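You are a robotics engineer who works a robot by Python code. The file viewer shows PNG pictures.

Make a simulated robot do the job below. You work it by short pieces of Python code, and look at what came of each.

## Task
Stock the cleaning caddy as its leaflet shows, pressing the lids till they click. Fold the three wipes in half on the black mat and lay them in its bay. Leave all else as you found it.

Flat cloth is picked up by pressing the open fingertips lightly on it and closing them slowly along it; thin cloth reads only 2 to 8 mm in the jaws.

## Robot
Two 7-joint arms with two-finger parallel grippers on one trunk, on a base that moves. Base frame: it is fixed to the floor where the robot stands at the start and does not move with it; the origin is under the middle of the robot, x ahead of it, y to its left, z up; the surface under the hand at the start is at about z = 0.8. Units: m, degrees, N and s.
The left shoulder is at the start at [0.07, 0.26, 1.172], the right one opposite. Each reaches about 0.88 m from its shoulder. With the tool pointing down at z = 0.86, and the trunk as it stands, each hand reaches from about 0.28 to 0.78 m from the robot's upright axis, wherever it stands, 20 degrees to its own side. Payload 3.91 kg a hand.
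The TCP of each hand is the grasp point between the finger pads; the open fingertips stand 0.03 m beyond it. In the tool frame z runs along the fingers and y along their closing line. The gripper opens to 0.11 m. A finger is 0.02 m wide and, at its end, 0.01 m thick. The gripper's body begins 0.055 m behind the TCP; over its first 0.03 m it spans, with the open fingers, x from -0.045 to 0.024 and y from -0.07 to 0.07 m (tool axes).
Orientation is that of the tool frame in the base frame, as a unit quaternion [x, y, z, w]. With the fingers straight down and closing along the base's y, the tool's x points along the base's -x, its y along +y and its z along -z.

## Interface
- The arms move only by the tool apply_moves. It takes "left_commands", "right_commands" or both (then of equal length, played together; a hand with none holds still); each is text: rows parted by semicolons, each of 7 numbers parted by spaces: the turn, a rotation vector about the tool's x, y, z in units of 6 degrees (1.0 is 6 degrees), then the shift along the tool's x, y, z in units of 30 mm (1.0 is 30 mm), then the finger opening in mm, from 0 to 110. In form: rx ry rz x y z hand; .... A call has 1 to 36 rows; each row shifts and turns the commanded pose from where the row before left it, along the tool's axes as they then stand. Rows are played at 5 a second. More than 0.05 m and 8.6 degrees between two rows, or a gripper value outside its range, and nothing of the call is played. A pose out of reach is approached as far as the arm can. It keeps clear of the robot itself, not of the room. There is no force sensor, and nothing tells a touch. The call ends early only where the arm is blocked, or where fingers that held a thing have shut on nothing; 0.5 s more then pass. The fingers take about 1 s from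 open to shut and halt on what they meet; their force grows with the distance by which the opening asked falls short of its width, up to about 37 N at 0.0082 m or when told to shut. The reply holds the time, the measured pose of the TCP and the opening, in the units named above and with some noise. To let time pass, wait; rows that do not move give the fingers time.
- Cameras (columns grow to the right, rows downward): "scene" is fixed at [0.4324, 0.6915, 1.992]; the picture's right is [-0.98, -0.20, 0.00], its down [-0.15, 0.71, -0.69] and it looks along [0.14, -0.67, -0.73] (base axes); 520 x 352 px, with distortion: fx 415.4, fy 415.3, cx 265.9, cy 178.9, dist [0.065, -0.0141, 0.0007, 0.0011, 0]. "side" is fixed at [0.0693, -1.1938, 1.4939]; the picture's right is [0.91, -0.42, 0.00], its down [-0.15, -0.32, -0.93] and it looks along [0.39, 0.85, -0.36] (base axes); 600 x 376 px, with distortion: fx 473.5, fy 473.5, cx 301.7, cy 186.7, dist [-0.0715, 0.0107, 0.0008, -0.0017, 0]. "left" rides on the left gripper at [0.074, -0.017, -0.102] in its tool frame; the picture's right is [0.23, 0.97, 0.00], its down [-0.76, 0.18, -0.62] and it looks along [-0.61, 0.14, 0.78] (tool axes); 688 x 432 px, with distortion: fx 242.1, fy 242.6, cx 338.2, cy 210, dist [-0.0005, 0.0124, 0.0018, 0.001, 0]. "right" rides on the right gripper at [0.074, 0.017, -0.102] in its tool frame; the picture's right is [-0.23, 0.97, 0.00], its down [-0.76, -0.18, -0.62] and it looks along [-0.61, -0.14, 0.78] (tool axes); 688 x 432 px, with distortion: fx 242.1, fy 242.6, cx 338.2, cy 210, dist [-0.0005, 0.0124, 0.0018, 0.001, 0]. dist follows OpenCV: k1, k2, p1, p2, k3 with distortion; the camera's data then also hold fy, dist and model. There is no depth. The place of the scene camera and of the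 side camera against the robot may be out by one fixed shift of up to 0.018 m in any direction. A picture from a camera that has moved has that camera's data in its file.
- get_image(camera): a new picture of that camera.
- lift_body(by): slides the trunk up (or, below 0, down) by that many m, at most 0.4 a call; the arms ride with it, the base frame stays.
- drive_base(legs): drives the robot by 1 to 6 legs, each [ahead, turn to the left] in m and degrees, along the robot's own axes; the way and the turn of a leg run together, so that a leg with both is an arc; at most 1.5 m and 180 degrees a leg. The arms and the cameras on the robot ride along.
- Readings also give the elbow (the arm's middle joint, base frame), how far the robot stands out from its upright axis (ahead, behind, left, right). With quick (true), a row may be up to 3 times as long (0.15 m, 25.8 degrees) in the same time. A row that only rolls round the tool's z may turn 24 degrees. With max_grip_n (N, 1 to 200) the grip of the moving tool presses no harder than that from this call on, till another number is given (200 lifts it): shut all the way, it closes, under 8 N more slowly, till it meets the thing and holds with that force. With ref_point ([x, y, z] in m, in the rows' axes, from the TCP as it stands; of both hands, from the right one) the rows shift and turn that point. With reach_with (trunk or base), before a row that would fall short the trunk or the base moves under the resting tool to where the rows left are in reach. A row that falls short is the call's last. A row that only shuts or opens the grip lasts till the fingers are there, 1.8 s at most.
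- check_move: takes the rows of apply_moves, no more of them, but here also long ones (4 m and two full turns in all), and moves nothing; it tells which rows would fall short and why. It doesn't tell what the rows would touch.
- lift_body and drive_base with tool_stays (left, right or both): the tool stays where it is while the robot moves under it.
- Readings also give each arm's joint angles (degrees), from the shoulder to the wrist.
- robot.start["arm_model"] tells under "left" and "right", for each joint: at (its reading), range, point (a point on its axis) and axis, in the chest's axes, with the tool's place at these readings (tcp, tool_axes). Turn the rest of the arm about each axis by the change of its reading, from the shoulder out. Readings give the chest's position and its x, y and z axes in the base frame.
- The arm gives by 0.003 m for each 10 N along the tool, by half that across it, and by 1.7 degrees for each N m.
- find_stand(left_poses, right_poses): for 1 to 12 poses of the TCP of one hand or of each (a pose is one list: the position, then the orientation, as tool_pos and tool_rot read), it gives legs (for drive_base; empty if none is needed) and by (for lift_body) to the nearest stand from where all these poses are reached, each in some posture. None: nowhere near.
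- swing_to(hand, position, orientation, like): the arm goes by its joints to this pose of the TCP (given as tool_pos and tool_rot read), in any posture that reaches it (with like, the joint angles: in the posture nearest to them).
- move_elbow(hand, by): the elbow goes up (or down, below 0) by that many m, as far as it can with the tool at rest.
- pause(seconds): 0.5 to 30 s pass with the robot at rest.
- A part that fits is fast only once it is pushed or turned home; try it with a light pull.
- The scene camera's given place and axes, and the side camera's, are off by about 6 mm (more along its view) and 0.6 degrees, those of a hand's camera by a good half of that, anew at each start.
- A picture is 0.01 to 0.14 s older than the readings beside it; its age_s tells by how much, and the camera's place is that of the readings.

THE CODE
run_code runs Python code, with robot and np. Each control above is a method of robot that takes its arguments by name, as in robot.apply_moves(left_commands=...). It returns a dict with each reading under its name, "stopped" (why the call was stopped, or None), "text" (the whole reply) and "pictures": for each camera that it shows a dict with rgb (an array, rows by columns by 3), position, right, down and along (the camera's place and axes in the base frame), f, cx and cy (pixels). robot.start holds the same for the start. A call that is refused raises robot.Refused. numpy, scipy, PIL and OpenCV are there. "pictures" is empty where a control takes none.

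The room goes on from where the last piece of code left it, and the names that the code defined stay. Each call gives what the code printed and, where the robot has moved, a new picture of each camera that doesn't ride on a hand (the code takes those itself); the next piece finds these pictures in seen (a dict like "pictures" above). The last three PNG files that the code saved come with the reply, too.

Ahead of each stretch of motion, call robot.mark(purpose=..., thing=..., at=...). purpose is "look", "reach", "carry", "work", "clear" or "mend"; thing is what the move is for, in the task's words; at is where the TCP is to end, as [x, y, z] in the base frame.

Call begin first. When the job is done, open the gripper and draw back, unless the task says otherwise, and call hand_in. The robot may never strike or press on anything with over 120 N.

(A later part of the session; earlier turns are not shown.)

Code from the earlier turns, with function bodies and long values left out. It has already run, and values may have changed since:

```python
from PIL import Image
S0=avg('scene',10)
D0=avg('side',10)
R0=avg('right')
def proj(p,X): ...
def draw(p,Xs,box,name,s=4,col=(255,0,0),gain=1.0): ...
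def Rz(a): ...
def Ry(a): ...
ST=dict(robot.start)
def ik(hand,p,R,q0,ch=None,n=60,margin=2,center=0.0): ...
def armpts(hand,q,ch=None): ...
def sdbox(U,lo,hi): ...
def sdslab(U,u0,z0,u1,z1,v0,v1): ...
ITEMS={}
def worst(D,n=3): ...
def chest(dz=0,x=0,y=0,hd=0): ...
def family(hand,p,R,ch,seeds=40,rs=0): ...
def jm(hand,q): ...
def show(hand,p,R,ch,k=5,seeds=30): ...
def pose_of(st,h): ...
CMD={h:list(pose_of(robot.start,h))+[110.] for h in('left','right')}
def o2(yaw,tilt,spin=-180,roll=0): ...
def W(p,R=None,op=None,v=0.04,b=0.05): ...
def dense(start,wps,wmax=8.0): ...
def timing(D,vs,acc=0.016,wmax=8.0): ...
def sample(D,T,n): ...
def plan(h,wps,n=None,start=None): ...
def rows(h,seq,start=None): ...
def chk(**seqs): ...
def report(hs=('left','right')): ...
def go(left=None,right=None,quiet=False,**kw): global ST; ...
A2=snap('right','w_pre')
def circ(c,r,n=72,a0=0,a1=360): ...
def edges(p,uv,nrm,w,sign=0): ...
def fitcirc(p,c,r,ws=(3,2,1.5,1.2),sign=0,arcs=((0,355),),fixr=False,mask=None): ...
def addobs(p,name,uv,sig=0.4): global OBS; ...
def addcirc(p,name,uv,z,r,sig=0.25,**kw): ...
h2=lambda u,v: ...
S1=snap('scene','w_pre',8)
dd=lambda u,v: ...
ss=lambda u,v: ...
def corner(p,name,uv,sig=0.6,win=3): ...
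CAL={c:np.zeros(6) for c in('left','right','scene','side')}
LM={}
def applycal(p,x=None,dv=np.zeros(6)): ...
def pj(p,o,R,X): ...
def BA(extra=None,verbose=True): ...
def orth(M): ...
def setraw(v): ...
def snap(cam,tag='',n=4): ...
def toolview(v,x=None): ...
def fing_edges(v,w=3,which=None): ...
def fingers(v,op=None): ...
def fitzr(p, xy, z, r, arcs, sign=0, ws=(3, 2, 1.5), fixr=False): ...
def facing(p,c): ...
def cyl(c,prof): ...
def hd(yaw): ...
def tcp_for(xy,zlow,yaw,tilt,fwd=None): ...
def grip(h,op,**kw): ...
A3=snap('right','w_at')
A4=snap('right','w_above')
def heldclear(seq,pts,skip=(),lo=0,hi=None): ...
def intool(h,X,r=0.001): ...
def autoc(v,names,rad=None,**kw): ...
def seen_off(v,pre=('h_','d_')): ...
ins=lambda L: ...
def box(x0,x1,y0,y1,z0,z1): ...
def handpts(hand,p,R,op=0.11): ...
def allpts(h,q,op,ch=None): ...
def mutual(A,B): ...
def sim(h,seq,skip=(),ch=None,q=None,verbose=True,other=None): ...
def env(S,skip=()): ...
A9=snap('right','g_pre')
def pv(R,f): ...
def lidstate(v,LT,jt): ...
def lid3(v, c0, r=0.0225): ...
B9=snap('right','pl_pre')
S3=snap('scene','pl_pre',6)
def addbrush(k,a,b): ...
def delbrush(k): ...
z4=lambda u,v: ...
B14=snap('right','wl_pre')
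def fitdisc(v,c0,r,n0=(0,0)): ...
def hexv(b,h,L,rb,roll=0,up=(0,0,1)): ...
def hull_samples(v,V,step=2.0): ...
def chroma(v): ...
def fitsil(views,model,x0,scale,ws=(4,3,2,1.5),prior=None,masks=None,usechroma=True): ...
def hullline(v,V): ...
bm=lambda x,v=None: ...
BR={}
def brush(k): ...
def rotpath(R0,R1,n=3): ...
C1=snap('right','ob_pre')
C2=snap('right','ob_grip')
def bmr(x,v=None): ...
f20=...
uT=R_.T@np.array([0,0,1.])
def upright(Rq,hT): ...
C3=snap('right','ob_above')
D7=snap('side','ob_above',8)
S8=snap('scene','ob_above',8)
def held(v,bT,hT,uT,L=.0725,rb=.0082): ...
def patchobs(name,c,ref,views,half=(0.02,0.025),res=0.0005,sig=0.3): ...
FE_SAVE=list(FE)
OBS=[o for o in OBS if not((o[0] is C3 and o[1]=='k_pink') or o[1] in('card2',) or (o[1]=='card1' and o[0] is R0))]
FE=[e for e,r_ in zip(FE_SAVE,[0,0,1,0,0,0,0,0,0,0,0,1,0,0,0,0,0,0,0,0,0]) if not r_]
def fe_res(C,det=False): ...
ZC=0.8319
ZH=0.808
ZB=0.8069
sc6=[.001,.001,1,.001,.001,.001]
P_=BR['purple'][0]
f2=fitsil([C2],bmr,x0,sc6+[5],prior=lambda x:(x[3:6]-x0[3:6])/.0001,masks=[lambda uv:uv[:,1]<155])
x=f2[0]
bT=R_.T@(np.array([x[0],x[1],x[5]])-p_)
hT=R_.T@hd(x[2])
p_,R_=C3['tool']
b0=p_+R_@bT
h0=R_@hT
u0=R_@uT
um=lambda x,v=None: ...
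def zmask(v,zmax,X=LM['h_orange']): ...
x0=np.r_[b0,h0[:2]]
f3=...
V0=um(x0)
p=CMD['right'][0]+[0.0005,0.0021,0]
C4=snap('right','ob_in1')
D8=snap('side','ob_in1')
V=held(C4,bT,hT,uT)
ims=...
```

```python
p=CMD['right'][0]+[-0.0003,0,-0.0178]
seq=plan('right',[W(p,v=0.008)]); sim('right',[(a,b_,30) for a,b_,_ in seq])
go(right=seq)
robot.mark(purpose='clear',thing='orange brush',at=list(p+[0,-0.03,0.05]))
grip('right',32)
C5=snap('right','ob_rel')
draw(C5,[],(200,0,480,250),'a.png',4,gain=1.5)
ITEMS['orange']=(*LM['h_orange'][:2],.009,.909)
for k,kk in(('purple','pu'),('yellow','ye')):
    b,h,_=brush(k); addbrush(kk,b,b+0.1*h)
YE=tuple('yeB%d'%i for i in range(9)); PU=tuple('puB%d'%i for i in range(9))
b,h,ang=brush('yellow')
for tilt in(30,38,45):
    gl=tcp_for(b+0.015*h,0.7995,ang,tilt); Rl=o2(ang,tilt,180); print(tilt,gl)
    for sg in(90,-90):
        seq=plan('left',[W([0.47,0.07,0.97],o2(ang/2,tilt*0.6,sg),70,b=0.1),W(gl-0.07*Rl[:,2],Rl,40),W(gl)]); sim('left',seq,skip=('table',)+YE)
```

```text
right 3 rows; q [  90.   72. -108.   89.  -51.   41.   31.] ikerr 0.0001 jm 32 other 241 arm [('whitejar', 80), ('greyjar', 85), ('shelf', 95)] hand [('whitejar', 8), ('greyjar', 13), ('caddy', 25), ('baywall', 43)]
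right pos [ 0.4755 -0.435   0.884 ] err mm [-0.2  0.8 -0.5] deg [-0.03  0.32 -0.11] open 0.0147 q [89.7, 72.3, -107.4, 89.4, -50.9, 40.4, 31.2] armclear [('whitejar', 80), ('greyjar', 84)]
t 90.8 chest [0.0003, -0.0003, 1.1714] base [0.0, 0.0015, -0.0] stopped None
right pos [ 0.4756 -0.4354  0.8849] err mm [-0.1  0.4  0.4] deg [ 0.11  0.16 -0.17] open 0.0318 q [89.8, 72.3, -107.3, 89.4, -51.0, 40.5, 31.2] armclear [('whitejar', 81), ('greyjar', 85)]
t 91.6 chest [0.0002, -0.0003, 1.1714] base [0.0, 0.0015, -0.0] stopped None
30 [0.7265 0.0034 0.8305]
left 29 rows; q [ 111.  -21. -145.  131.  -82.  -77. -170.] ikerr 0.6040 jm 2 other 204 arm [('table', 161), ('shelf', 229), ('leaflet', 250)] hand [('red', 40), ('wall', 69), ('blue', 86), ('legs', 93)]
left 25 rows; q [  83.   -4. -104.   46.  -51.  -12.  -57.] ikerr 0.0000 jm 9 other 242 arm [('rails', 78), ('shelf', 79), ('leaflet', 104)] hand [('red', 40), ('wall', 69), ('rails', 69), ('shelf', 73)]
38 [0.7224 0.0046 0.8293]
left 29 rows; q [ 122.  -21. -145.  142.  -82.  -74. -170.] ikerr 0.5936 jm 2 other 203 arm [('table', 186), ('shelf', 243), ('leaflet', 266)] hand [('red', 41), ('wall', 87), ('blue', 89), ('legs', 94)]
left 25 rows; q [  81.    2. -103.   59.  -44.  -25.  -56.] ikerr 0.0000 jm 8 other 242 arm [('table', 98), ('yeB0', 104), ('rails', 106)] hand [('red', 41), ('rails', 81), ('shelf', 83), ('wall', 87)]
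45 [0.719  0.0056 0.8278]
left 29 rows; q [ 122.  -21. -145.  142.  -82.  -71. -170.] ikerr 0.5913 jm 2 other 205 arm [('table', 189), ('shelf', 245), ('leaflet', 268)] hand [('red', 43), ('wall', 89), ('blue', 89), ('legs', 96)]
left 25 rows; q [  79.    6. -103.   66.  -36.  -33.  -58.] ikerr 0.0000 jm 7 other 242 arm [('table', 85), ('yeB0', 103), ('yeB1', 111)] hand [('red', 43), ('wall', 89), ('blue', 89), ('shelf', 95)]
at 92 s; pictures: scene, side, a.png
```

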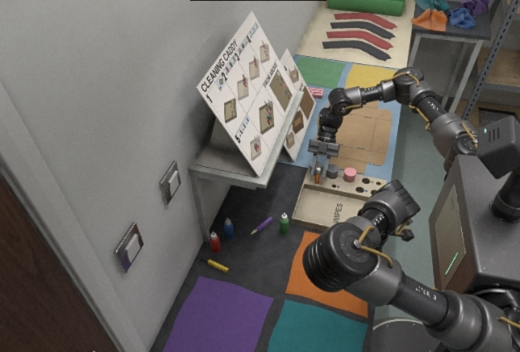

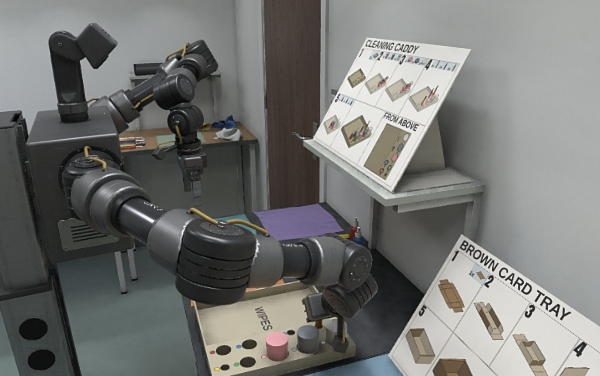

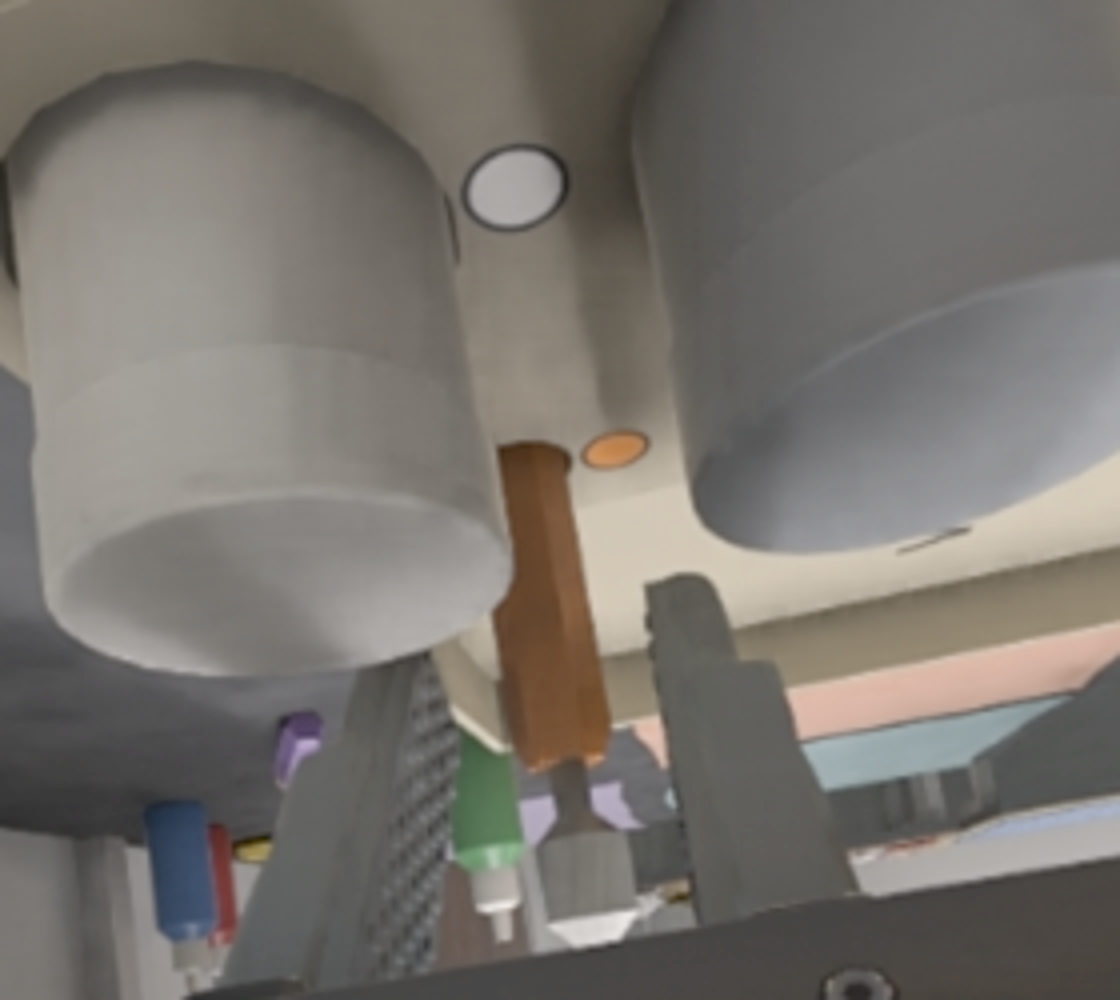

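```python
b,h,ang=brush('yellow'); tl=38
gl=tcp_for(b+0.015*h,0.7995,ang,tl); Rl=o2(ang,tl,180)
seqL=plan('left',[W([0.50,0.06,0.97],o2(ang/2,tl*0.6,-90),70,b=0.12),W(gl-0.09*Rl[:,2],Rl,40,b=0.03),W(gl-0.03*Rl[:,2],v=0.03)]); qL=sim('left',seqL,skip=YE)
qL=sim('left',plan('left',[W(gl)],start=seqL[-1]),skip=('table',)+YE,q=qL)
bTl=Rl.T@(b-gl)
def recv_pose(b,hang,spin,s=0.06,tilt=45,zc=0.016):
    R=o2(hang+180,tilt,spin); return b+s*hd(hang)-zc*R[:,2],R
for hang,bp in((-100,[0.44,-0.07,0.94]),(-110,[0.46,-0.08,0.94]),(-90,[0.44,-0.1,0.94])):
    bp=np.array(bp); Rh=o2(hang,tl,180); ph=bp-Rh@bTl; print('---',hang)
    q1=sim('left',plan('left',[W(gl+[-0.02,0.005,0.05]),W([0.56,0.02,0.95],o2(-50,tl,180),b=0.1),W(ph,Rh)],start=[gl,Rl,15]),skip=('table',)+YE,q=qL)
    pr,Rr=recv_pose(bp,hang,0); p=CMD['right'][0]
    q2=sim('right',plan('right',[W(p+[0,-0.015,0.07]),W(pr-0.08*Rr[:,2]+[0,0,0.01],Rr),W(pr)]),other=q1,skip=('orange',))
    bT=Rr.T@(bp-pr)
    for yq in(45,60):
        Rq=o2(yq,45,-180); pl=np.r_[LM['h_yellow'][:2],ZH]-Rq@bT
        sim('right',plan('right',[W([0.42,-0.3,0.98],o2(hang+180,45,-60),b=0.1),W([0.34,-0.43,0.98],o2(yq+5,45,-120),b=0.1),W(pl+[0,0,0.06],Rq),W(pl)],start=[pr,Rr,15]),other=q1,q=q2)
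```

```text
left 25 rows; q [  84.    5. -101.   67.  -48.  -28.  -51.] ikerr 0.0001 jm 9 other 242 arm [('shelf', 103), ('rails', 104), ('table', 121)] hand [('table', 24), ('red', 58), ('shelf', 73), ('rails', 73)]
left 3 rows; q [  82.    2. -103.   59.  -44.  -25.  -56.] ikerr 0.0002 jm 25 other 404 arm [('table', 98), ('yeB0', 105), ('yeB1', 111)] hand [('red', 41), ('wall', 87), ('blue', 89), ('legs', 94)]
--- -100
left 14 rows; q [ 94.  14. -96. 108. -47.   6. -93.] ikerr 0.0001 jm 26 other 311 arm [('rails', 101), ('shelf', 105), ('table', 109)] hand [('red', 52), ('shelf', 81), ('rails', 90), ('wall', 94)]
right 13 rows; q [ 90.  54. -98. 131. -39.  -2.  85.] ikerr 0.0001 jm 11 other 32 arm [('shelf', 63), ('rails', 86), ('whitejar', 91)] hand [('whitejar', 14), ('greyjar', 19), ('caddy', 35), ('baywall', 51)]
right 24 rows; q [ 102.  126. -117.  132.  -48.   13. -130.] ikerr 0.0001 jm 7 other 42 arm [('shelf', 114), ('caddy', 122), ('leaflet', 135)] hand [('caddy', 20), ('table', 51), ('pinkjar', 63), ('baywall', 68)]
right 25 rows; q [  97.  118. -115.  126.  -50.   23. -141.] ikerr 0.0001 jm 13 other 42 arm [('shelf', 114), ('caddy', 123), ('leaflet', 135)] hand [('caddy', 20), ('table', 51), ('pinkjar', 64), ('baywall', 68)]
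--- -110
left 16 rows; q [  95.   11.  -98.   98.  -46.   17. -106.] ikerr 0.0001 jm 26 other 300 arm [('shelf', 94), ('rails', 102), ('table', 108)] hand [('red', 51), ('shelf', 72), ('rails', 88), ('wall', 94)]
right 13 rows; q [ 90.  54. -98. 134. -39. -11.  93.] ikerr 0.0002 jm 6 other 32 arm [('shelf', 67), ('rails', 87), ('whitejar', 91)] hand [('whitejar', 14), ('greyjar', 19), ('caddy', 35), ('baywall', 51)]
right 24 rows; q [ 100.  126. -117.  132.  -46.   13. -130.] ikerr 0.0001 jm 7 other 41 arm [('caddy', 122), ('shelf', 127), ('table', 138)] hand [('caddy', 20), ('table', 51), ('pinkjar', 63), ('baywall', 68)]
right 25 rows; q [  94.  118. -114.  126.  -47.   23. -141.] ikerr 0.0001 jm 9 other 41 arm [('caddy', 123), ('shelf', 127), ('table', 137)] hand [('caddy', 20), ('table', 51), ('pinkjar', 64), ('baywall', 68)]
--- -90
left 13 rows; q [ 94.  10. -95. 108. -47.  -4. -82.] ikerr 0.0001 jm 26 other 284 arm [('rails', 102), ('shelf', 104), ('table', 108)] hand [('red', 52), ('shelf', 75), ('rails', 86), ('wall', 94)]
right 12 rows; q [ 91.  56. -98. 124. -42.  13.  71.] ikerr 0.0002 jm 20 other 32 arm [('shelf', 54), ('rails', 78), ('leaflet', 83)] hand [('whitejar', 14), ('greyjar', 19), ('caddy', 35), ('baywall', 51)]
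right 23 rows; q [ 105.  127. -117.  132.  -51.   13. -130.] ikerr 0.0000 jm 7 other 41 arm [('shelf', 87), ('leaflet', 107), ('caddy', 122)] hand [('caddy', 20), ('table', 51), ('orange', 61), ('pinkjar', 63)]
right 24 rows; q [ 101.  119. -116.  126.  -52.   23. -141.] ikerr 0.0000 jm 14 other 41 arm [('shelf', 87), ('leaflet', 107), ('caddy', 123)] hand [('caddy', 20), ('table', 51), ('orange', 61), ('pinkjar', 64)]
at 92 s; pictures: none, as the robot has not moved
```

```python
hang=-92; bp=np.array([0.44,-0.09,0.94]); pr,Rr=recv_pose(bp,hang,0); p=CMD['right'][0]
seqR=plan('right',[W(p+[-0.002,-0.02,0.045],b=0.03),W(p+[-0.02,0.0,0.10],b=0.06),W(pr-0.075*Rr[:,2],Rr,40)],n=20); sim('right',seqR); chk(right=seqR,left=seqL)
robot.mark(purpose='reach',thing='yellow brush',at=list(gl))
go(left=seqL,right=seqR)
E1=snap('left','yb_pre'); E1r=snap('right','yb_pre'); D9=snap('side','yb_pre',6); S9=snap('scene','yb_pre',6)
x0=BR['yellow'][0]
fy=fitsil([E1],bm,x0,sc6,prior=lambda x:(x[3:]-x0[3:])/.0002); print(fy,x0)
draw(E1,[hullline(E1,bm(fy[0]))],(0,0,688,300),'a.png',2,gain=1.3);
```

```text
right 20 rows; q [ 99.  63. -96. 125. -46.  21.  74.] ikerr 0.0001 jm 19 other 181 arm [('shelf', 68), ('whitejar', 85), ('greyjar', 89)] hand [('orange', 6), ('whitejar', 11), ('greyjar', 13), ('caddy', 28)]
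right every row is in reach
left every row is in reach
left pos [0.7043 0.0099 0.8523] err mm [-0.4  0.1 -0.6] deg [-0.07 -0.07  0.19] open 0.0388 q [85.9, 4.4, -106.0, 68.0, -46.4, -25.5, -47.2] armclear [('shelf', 111), ('rails', 112)]
right pos [ 0.4355 -0.2141  1.0048] err mm [-0.2  0.2  0.5] deg [-0.28  0.21 -0.19] open 0.0409 q [99.9, 63.0, -97.9, 125.6, -45.4, 20.9, 74.4] armclear [('shelf', 102), ('leaflet', 122)]
t 97.3 chest [0.0002, -0.0001, 1.1714] base [0.0, 0.0015, -0.0] stopped None
(array([  0.7187,   0.0076, -16.4935,   0.0741,   0.0082,   0.8066]), 0.17, 125) [  0.7182   0.0059 -16.2575   0.0722   0.0081   0.8066]
at 97 s; pictures: scene, side, a.png
```

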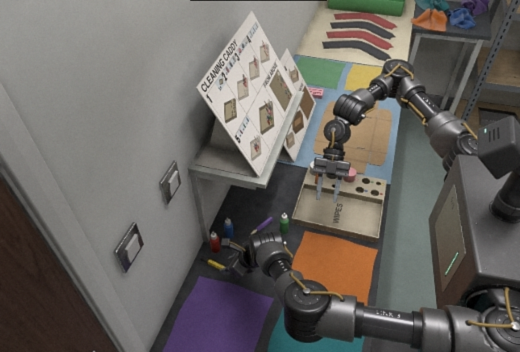

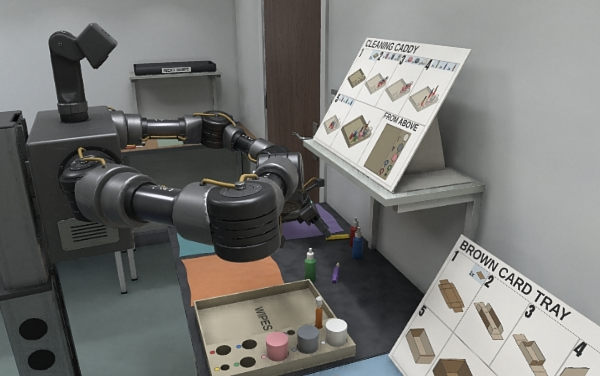

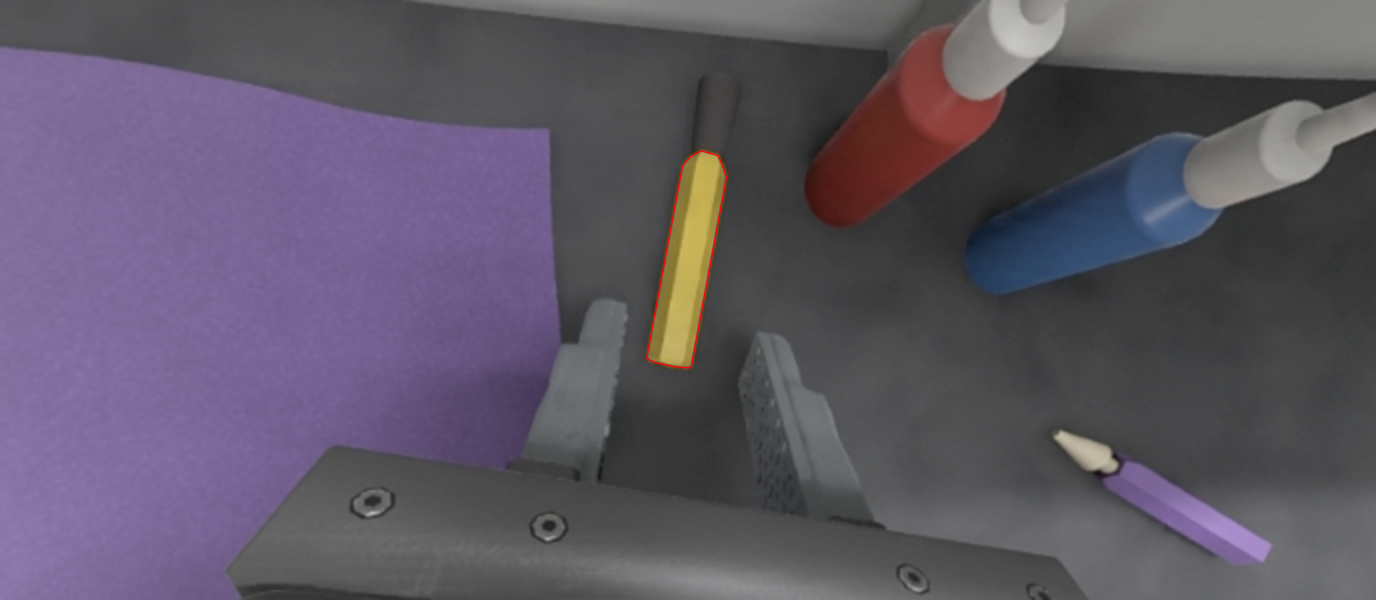

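```python
corner(E1,'p_fr',h2(549,128)); addobs(E1,'pb_tip',h2(1056,434),0.5)
x=fy[0]; b=np.array([x[0],x[1],ZB]); h=hd(x[2]); err=np.array(ST['left_tool_pos'])-CMD['left'][0]
gl=tcp_for(b+0.014*h,0.8003,ang,tl)-err*0.7
go(left=plan('left',[W(gl,op=32,v=0.012)]))
grip('left',0,max_grip_n=20)
E2=snap('left','yb_grip')
x0=np.r_[fy[0],0]
f2=fitsil([E2],bmr,x0,sc6+[5],prior=lambda x:(x[3:6]-x0[3:6])/.0001,masks=[lambda uv:uv[:,1]<160]); x=f2[0]; print(f2)
p_,R_=E2['tool']; bTl=R_.T@(np.array([x[0],x[1],x[5]])-p_); hTl=R_.T@hd(x[2]); uTl=R_.T@np.array([0,0,1.]); print(bTl,hTl)
draw(E2,[hullline(E2,bmr(x))],(240,40,440,250),'a.png',5,gain=1.3);
```

```text
left pos [0.7224 0.0066 0.8307] err mm [0.2 0.  0.2] deg [ 0.02  0.03 -0.03] open 0.0318 q [83.6, 1.8, -107.4, 59.8, -42.5, -22.2, -51.8] armclear [('table', 99), ('yeB0', 106)]
t 98.4 chest [0.0003, -0.0003, 1.1714] base [0.0, 0.0015, -0.0] stopped None
left pos [0.7222 0.0061 0.8307] err mm [-0.  -0.5  0.2] deg [0.13 0.01 0.  ] open 0.0147 q [83.6, 1.6, -107.4, 59.7, -42.7, -22.2, -51.8] armclear [('table', 99), ('yeB0', 106)]
t 99.6 chest [0.0003, -0.0002, 1.1714] base [0.0, 0.0015, -0.0] stopped None
(array([  0.7188,   0.0067, -15.7834,   0.0741,   0.0082,   0.8066,   0.5816]), 0.17, 81)
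[-0.0175  0.0004  0.0169] [ 0.7886 -0.0086  0.6149]
at 100 s; pictures: scene, side, a.png
```

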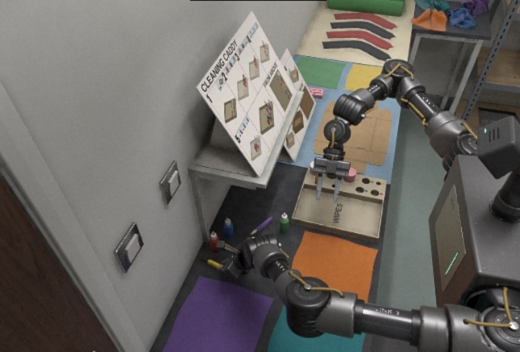

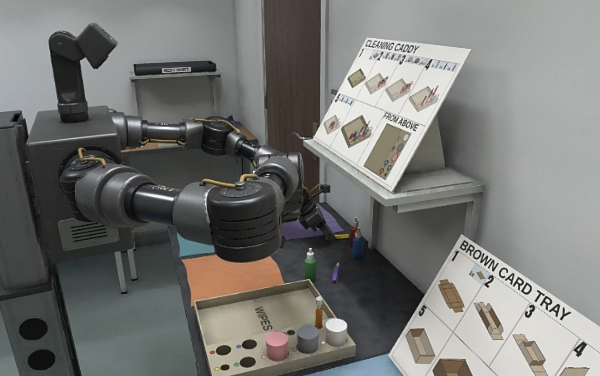

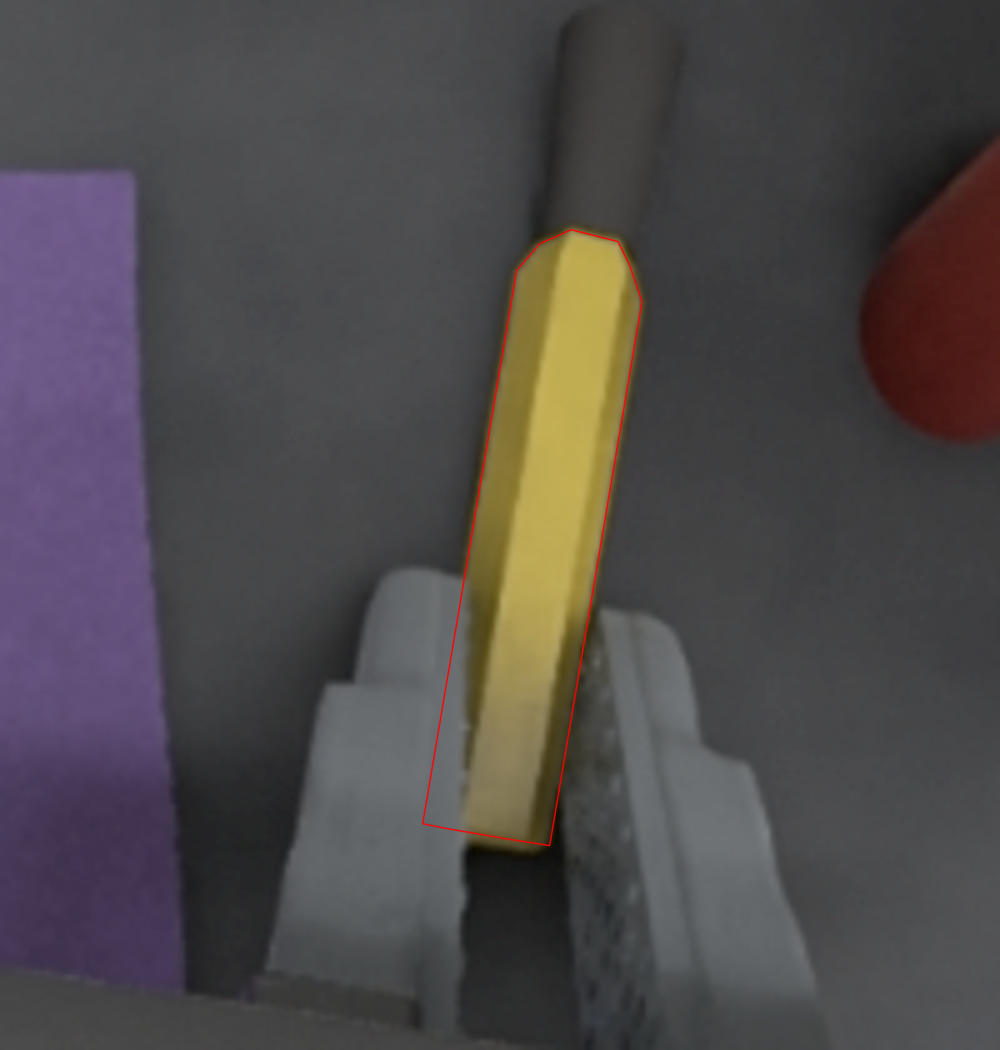

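```python
delbrush('ye')
Rh=o2(hang,tl,180); ph=bp-Rh@bTl
seq=plan('left',[W(gl+[-0.015,0.005,0.045],b=0.03),W([0.58,0.03,0.94],o2(-45,tl,180),b=0.12),W(ph,Rh)])
BP=np.c_[bTl+np.linspace(0,.103,8)[:,None]*hTl,np.full(8,.008)]
sim('left',[(a,b_,15) for a,b_,_ in seq],skip=('table',)); heldclear(seq,BP,('table',))
robot.mark(purpose='carry',thing='yellow brush',at=list(ph))
go(left=seq)
E3=snap('left','yb_show'); E3r=snap('right','yb_show')
V=held(E3,bTl,hTl,uTl,.0745)
draw(E3,[hullline(E3,V)],(0,0,688,300),'a.png',2); draw(E3r,[hullline(E3r,V)],(0,0,688,300),'b.png',2);
```

```text
left 13 rows; q [  97.   11. -100.  109.  -42.   -1.  -83.] ikerr 0.0001 jm 26 other 80 arm [('rails', 102), ('shelf', 105), ('table', 110)] hand [('red', 53), ('shelf', 76), ('rails', 89), ('wall', 94)]
held [('wall', 17), ('red', 25), ('green', 50), ('legs', 62)]
left pos [ 0.4399 -0.0937  0.9642] err mm [-0.4 -0.3  0.1] deg [ 0.11  0.08 -0.  ] open 0.0147 q [97.6, 10.8, -99.8, 109.3, -42.0, -0.4, -82.4] armclear [('shelf', 142), ('rails', 166)]
t 102.7 chest [0.0002, -0.0002, 1.1703] base [0.0, 0.0015, -0.0] stopped None
at 103 s; pictures: scene, side, a.png, b.png
```

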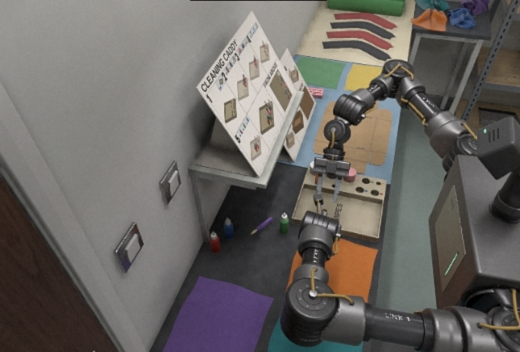

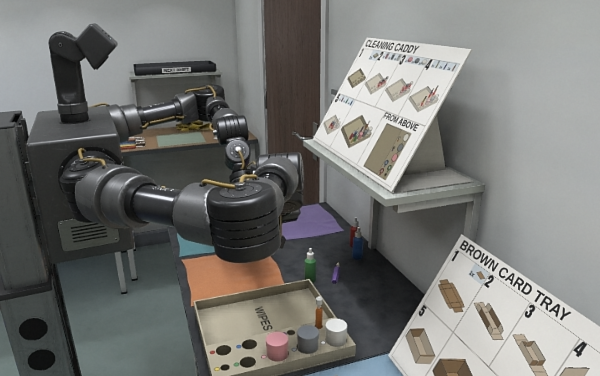

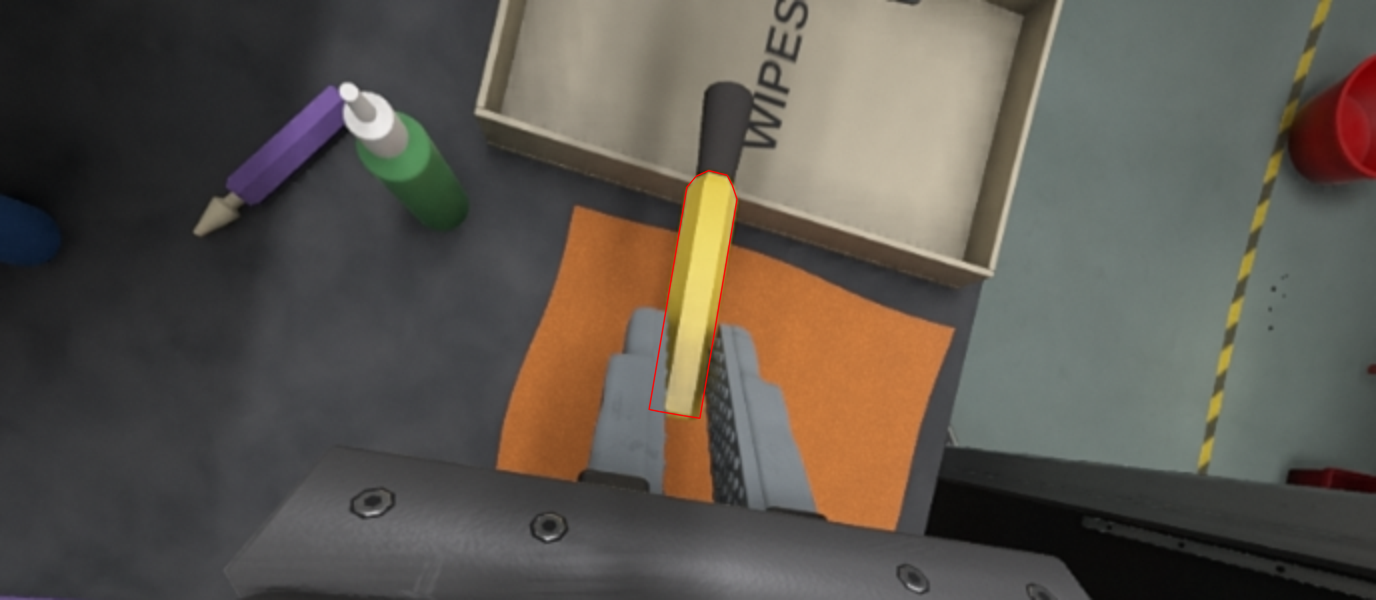

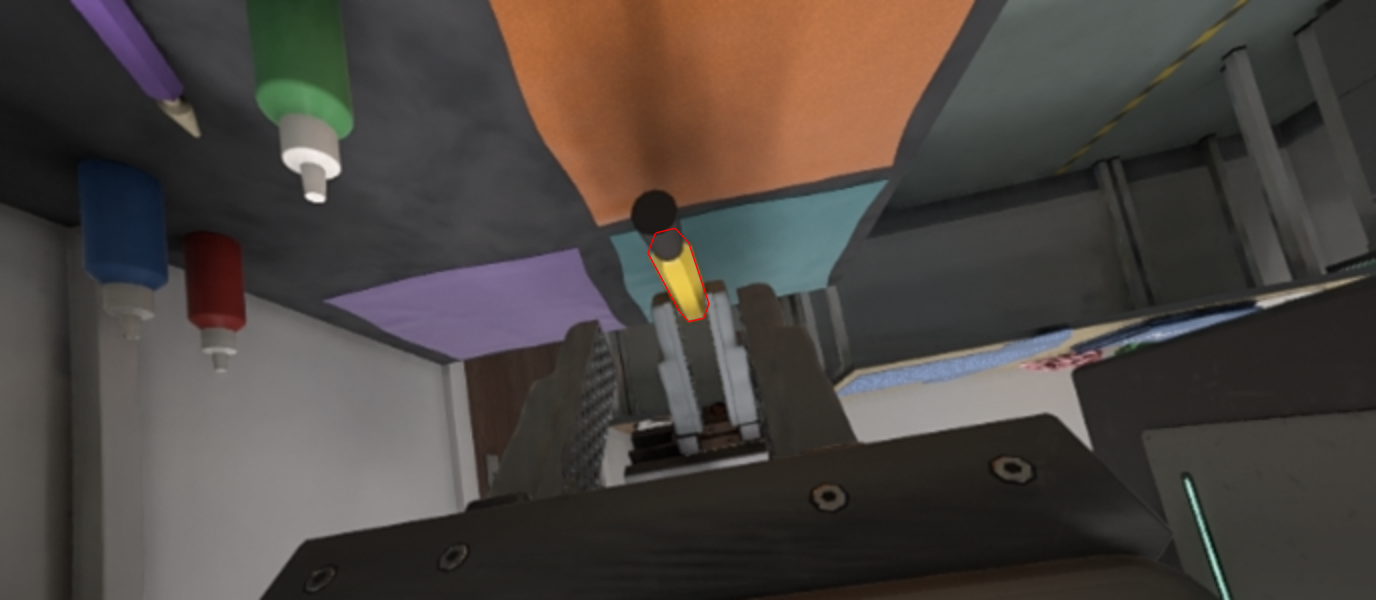

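```python
for n,uv in dict(cc1=(475,114),cc3=(994,276),o_fr=(575,206),o_nr=(954,329)).items(): corner(E3,n,h2(*uv))
addobs(E3,'b_green',h2(349,92),0.4); addobs(E3,'pb_tip',h2(197,233),0.5)
addobs(E3r,'b_green',h2(316,198),0.4); addobs(E3r,'pb_tip',h2(197,136),0.6); addobs(E3r,'b_red',h2(221,370),0.6); addobs(E3r,'b_blue',h2(132,337),0.7)
for n,uv in dict(o_fl=(598,225),o_nl=(893,166),t_fr=(610,237),t_nr=(888,181),p_nr=(579,249),p_fr=(324,301),t_nl=(828,287)).items(): corner(E3r,n,h2(*uv))
addobs(S0,'b_red',ss(316,410),0.8); addobs(D0,'b_red',dd(980,114),0.8); addobs(S0,'b_blue',ss(389,340),0.8); addobs(D0,'b_blue',dd(995,162),0.8)
BA(fe_res,verbose=False); print({k:LM[k] for k in('b_red','b_blue','b_green','h_yellow','h_purple')},E3['dv']*1000,E3r['dv']*1000,E1['dv']*1000)
x0=f2[0]; f2=fitsil([E2],bmr,x0,sc6+[5],prior=lambda x:(x[3:6]-x0[3:6])/.0001,masks=[lambda uv:uv[:,1]<160]); x=f2[0]
p_,R_=E2['tool']; bTl=R_.T@(np.array([x[0],x[1],x[5]])-p_); hTl=R_.T@hd(x[2]); bTl-=0.001*hTl
p_,R_=E3['tool']; bw=p_+R_@bTl; hw=R_@hTl; print(bw,hw)
hang2=np.degrees(np.arctan2(hw[1],hw[0])); pr,Rr=recv_pose(bw,hang2,0,s=0.060); err=np.array(ST['right_tool_pos'])-CMD['right'][0]
robot.mark(purpose='reach',thing='yellow brush',at=list(pr))
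seq=plan('right',[W(pr-0.03*Rr[:,2],Rr,34,b=0.01),W(pr,v=0.015)]); sim('right',seq)
go(right=seq)
E4=snap('left','yb_meet'); E4r=snap('right','yb_meet')
V=held(E4,bTl,hTl,uTl,.075)
ims=[draw(E4,[hullline(E4,V)]+fingers(E4r),(250,20,450,240),None,4),draw(E4r,[hullline(E4r,V)],(240,100,440,320),None,4,gain=1.4)]; Image.fromarray(np.hstack(ims)).save('a.png')
```

```text
left [-3.8  0.4 -1.9] [ 0.29 -0.32 -0.21] sd [0.4 0.5 0.5] [0.14 0.11 0.08]
right [ 1.1  4.2 -0.2] [ 0.28 -0.03 -0.35] sd [0.2 0.3 0.4] [0.06 0.05 0.04]
scene [-6.9  1.4 10.2] [-0.32  0.13 -0.78] sd [4.4 4.8 2.5] [0.18 0.16 0.11]
side [5.8 1.7 8.4] [-0.26 -0.19 -0.35] sd [1.8 2.1 1.6] [0.1  0.08 0.09]
{'b_red': array([ 0.7791, -0.0687,  0.8971]), 'b_blue': array([ 0.7489, -0.1332,  0.8976]), 'b_green': array([ 0.5668, -0.1884,  0.8976]), 'h_yellow': array([ 0.2508, -0.4525,  0.8316]), 'h_purple': array([ 0.4131, -0.4078,  0.8314])} [ 0.3031 -0.127   0.0629 -0.2325 -0.525  -0.1348] [ 0.0091  0.2614 -0.3959  0.093  -0.8731  0.205 ] [ 0.3061  0.1258 -0.1106  0.3147 -0.9755  0.3566]
[ 0.4397 -0.0892  0.9401] [-0.0274 -0.9996 -0.002 ]
right 5 rows; q [  92.   55. -100.  125.  -40.   10.   74.] ikerr 0.0002 jm 18 other 16 arm [('shelf', 90), ('leaflet', 111), ('rails', 152)] hand [('green', 95), ('orange', 108), ('shelf', 110), ('baywall', 114)]
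right pos [ 0.4378 -0.1596  0.9519] err mm [0.1 0.9 0.4] deg [-0.21  0.25 -0.08] open 0.0357 q [91.7, 54.6, -98.9, 125.1, -40.5, 10.3, 74.6] armclear [('shelf', 90), ('leaflet', 111)]
t 104.1 chest [0.0003, -0.0, 1.1703] base [0.0, 0.0015, -0.0] stopped None
at 104 s; pictures: scene, side, a.png
```

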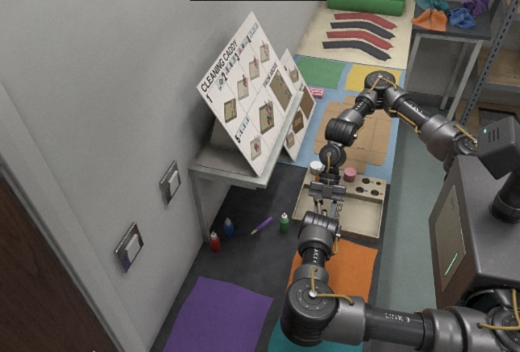

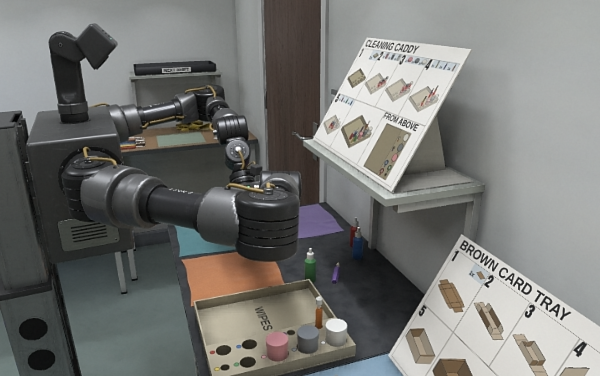

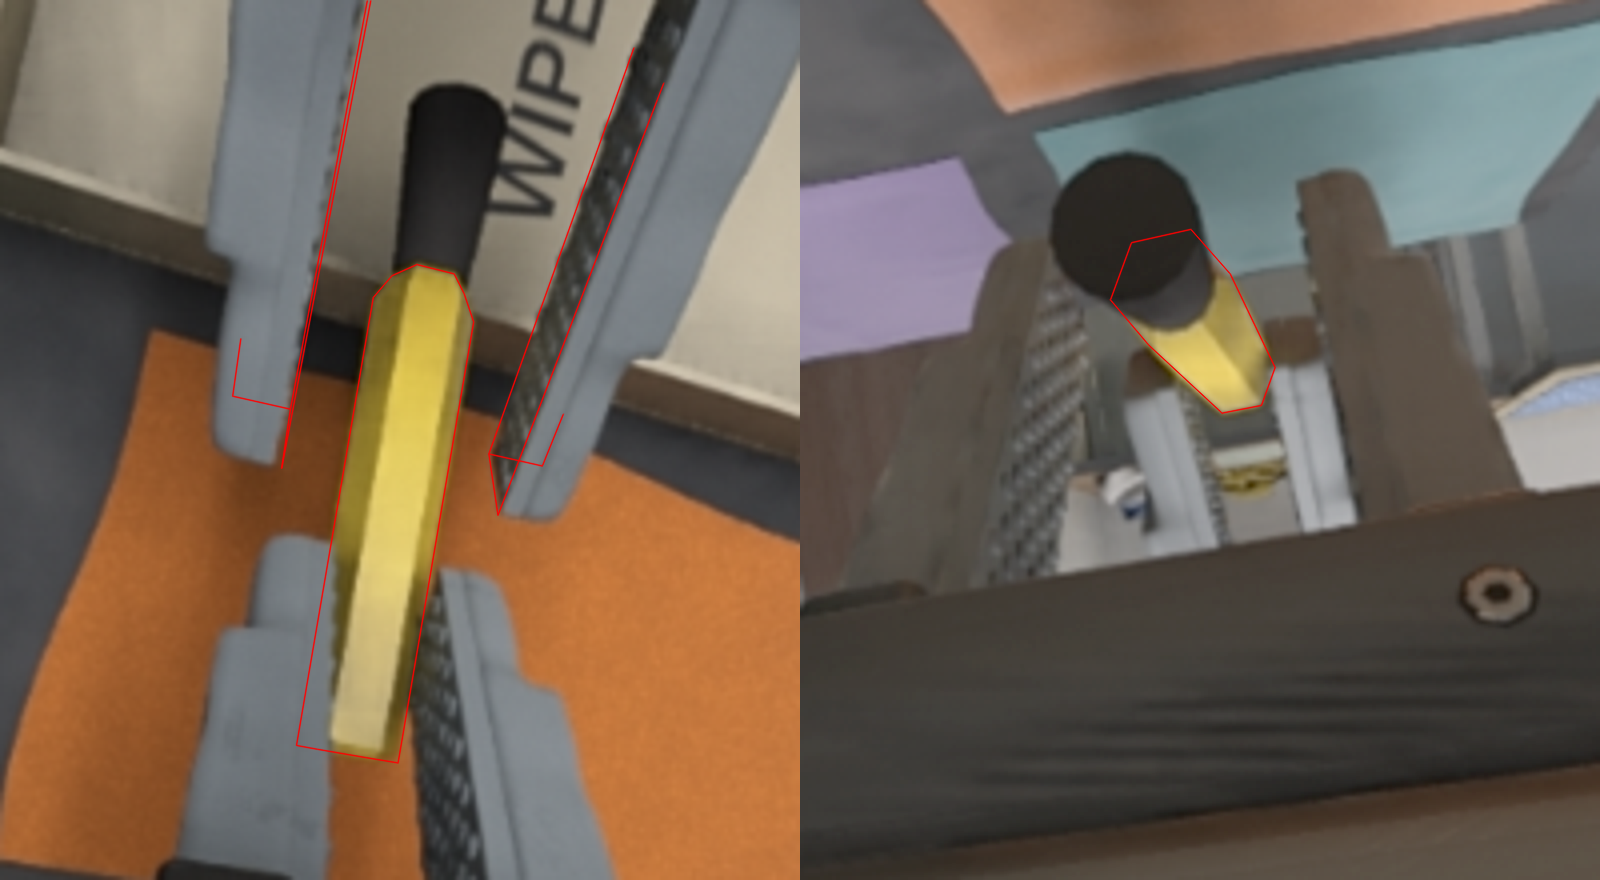

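```python
grip('right',0,max_grip_n=20)
robot.mark(purpose='clear',thing='yellow brush',at=list(CMD['left'][0]))
grip('left',40)
E5=snap('left','yb_given'); E5r=snap('right','yb_given')
hm=lambda x,v=None:hexv(x[:3],Rz(x[3])@Ry(-x[4])@np.array([1.,0,0]),x[6],.0082,x[5])
x0=np.r_[bw,hang2,0,0,.075]
mr=lambda uv:uv[:,1]>178
f4=fitsil([E5,E5r],hm,x0,[.001]*3+[1,1,5,.001],prior=lambda x:np.r_[(x[:3]-x0[:3])/.003,(x[3:5]-x0[3:5])/2,(x[6]-.075)/.0005],masks=[lambda uv:uv[:,1]>135,mr],ws=(3,2,1.5)); x=f4[0]; print(f4,x0)
V=hm(x)
ims=[draw(E5,[hullline(E5,V)],(250,20,450,240),None,4),draw(E5r,[hullline(E5r,V)],(290,120,390,230),None,8,gain=1.4)]; Image.fromarray(np.hstack(ims)).save('a.png')
```

```text
right pos [ 0.4376 -0.1603  0.9517] err mm [-0.1  0.2  0.2] deg [-0.21  0.25 -0.08] open 0.0147 q [91.6, 54.7, -98.8, 125.1, -40.5, 10.4, 74.5] armclear [('shelf', 90), ('leaflet', 111)]
t 105.5 chest [0.0003, -0.0002, 1.1703] base [0.0, 0.0015, -0.0] stopped None
left pos [ 0.4404 -0.0937  0.9639] err mm [ 0.1 -0.3 -0.2] deg [0.11 0.13 0.15] open 0.0399 q [97.5, 10.9, -99.8, 109.2, -42.0, -0.5, -82.4] armclear [('shelf', 141), ('rails', 166)]
t 106.5 chest [0.0002, -0.0002, 1.1703] base [0.0, 0.0015, -0.0] stopped None
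(array([  0.4401,  -0.0891,   0.9401, -91.5296,   0.4058,   0.235 ,   0.075 ]), 0.16, 108) [  0.4397  -0.0892   0.9401 -91.5696   0.       0.       0.075 ]
at 107 s; pictures: scene, side, a.png
```

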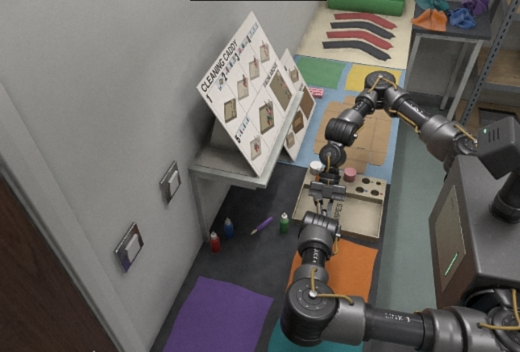

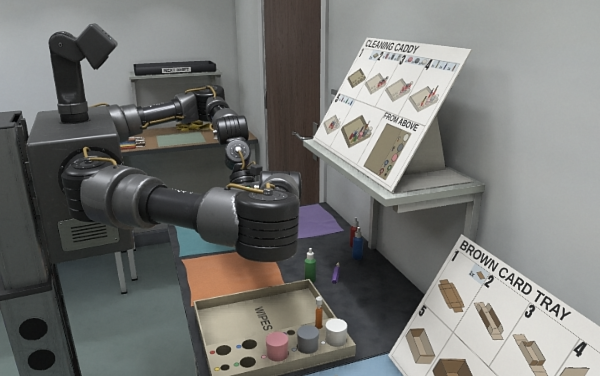

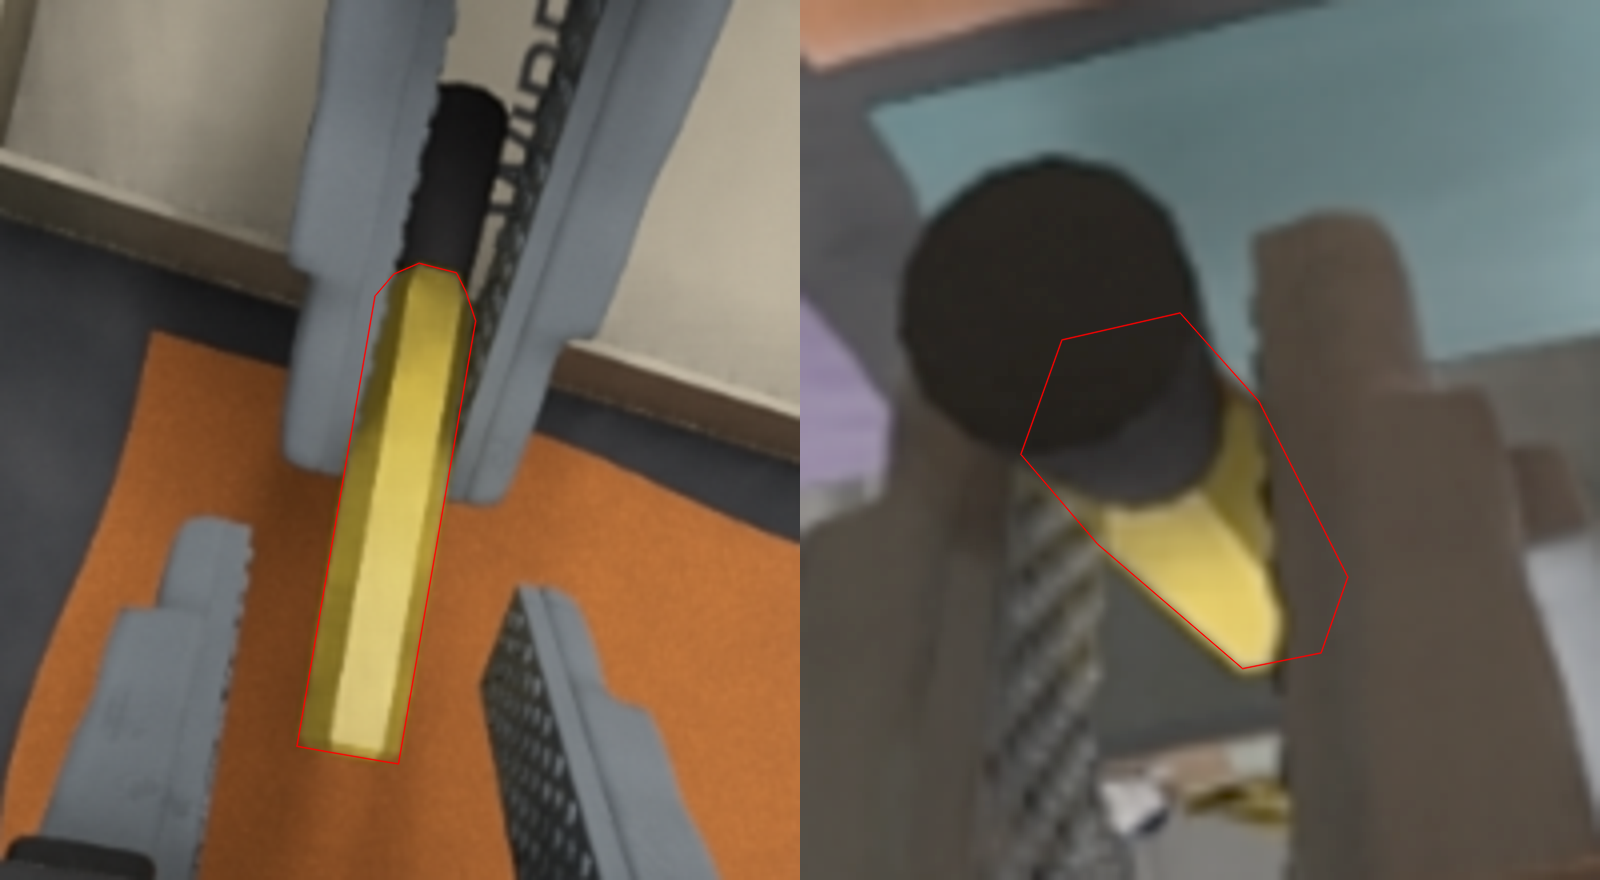

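```python
p_,R_=E5r['tool']; bT=R_.T@(x[:3]-p_); hT=R_.T@(Rz(x[3])@Ry(-x[4])@np.array([1.,0,0])); uT=R_.T@np.array([0,0,1.]); print(bT,hT)
yq=55; Rq=upright(o2(yq,45,-180),hT); ab=np.r_[LM['h_yellow'][:2],ZC+0.008]-Rq@bT; pr,Rr,_=CMD['right']
seq=plan('right',[W(pr+[0,-0.055,0.012],b=0.03),W([0.41,-0.32,0.985],o2(80,45,-60),b=0.1),W([0.33,-0.43,0.98],o2(66,45,-125),b=0.1),W(ab+[0,0,0.025],Rq,b=0.015),W(ab,v=0.015)])
BP=np.c_[bT+np.linspace(0.008,.103,8)[:,None]*hT,np.full(8,.008)]
sim('right',[(a,b_,15) for a,b_,_ in seq]); heldclear(seq,BP); chk(right=seq)
robot.mark(purpose='carry',thing='yellow brush',at=list(ab-[0,0,0.03]))
go(right=seq)
E6=snap('right','yb_above'); D10=snap('side','yb_above',8); S10=snap('scene','yb_above',8)
V=held(E6,bT,hT,uT,.075)
HR={'h_green':.016,'h_red':.016,'h_blue':.016,'h_yellow':.009,'h_purple':.009}
draw(E6,[hullline(E6,V)]+[circ(LM[k],r_) for k,r_ in HR.items()]+[circ(LM[k],.0057) for k in('d_blue','d_pink','d_purple')]+[LM['cc3']],(0,0,688,300),'a.png',2)
ims=[draw(D10,[hullline(D10,V),circ(LM['h_yellow'],.009)],(200,316,250,376),None,14),draw(S10,[hullline(S10,V),circ(LM['h_yellow'],.009)],(355,145,405,205),None,14)]; Image.fromarray(np.hstack(ims)).save('b.png')
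```

```text
[-0.0423 -0.0003  0.0586] [ 0.7042 -0.003  -0.71  ]
right 24 rows; q [ 101.  122. -108.  130.  -56.   22. -133.] ikerr 0.0000 jm 12 other 26 arm [('shelf', 91), ('leaflet', 112), ('orange', 140)] hand [('caddy', 51), ('pinkjar', 68), ('orange', 69), ('table', 83)]
held [('caddy', 8), ('table', 40), ('pinkjar', 63), ('baywall', 77)]
right every row is in reach
right pos [ 0.2447 -0.4625  0.9118] err mm [-0.1 -0.5  0.5] deg [0.08 0.33 0.05] open 0.0147 q [101.4, 122.4, -107.5, 130.3, -56.6, 22.7, -132.5] armclear [('caddy', 153), ('table', 170)]
t 111.8 chest [0.0002, -0.0002, 1.1702] base [0.0, 0.0015, -0.0] stopped None
at 112 s; pictures: scene, side, a.png, b.png
```

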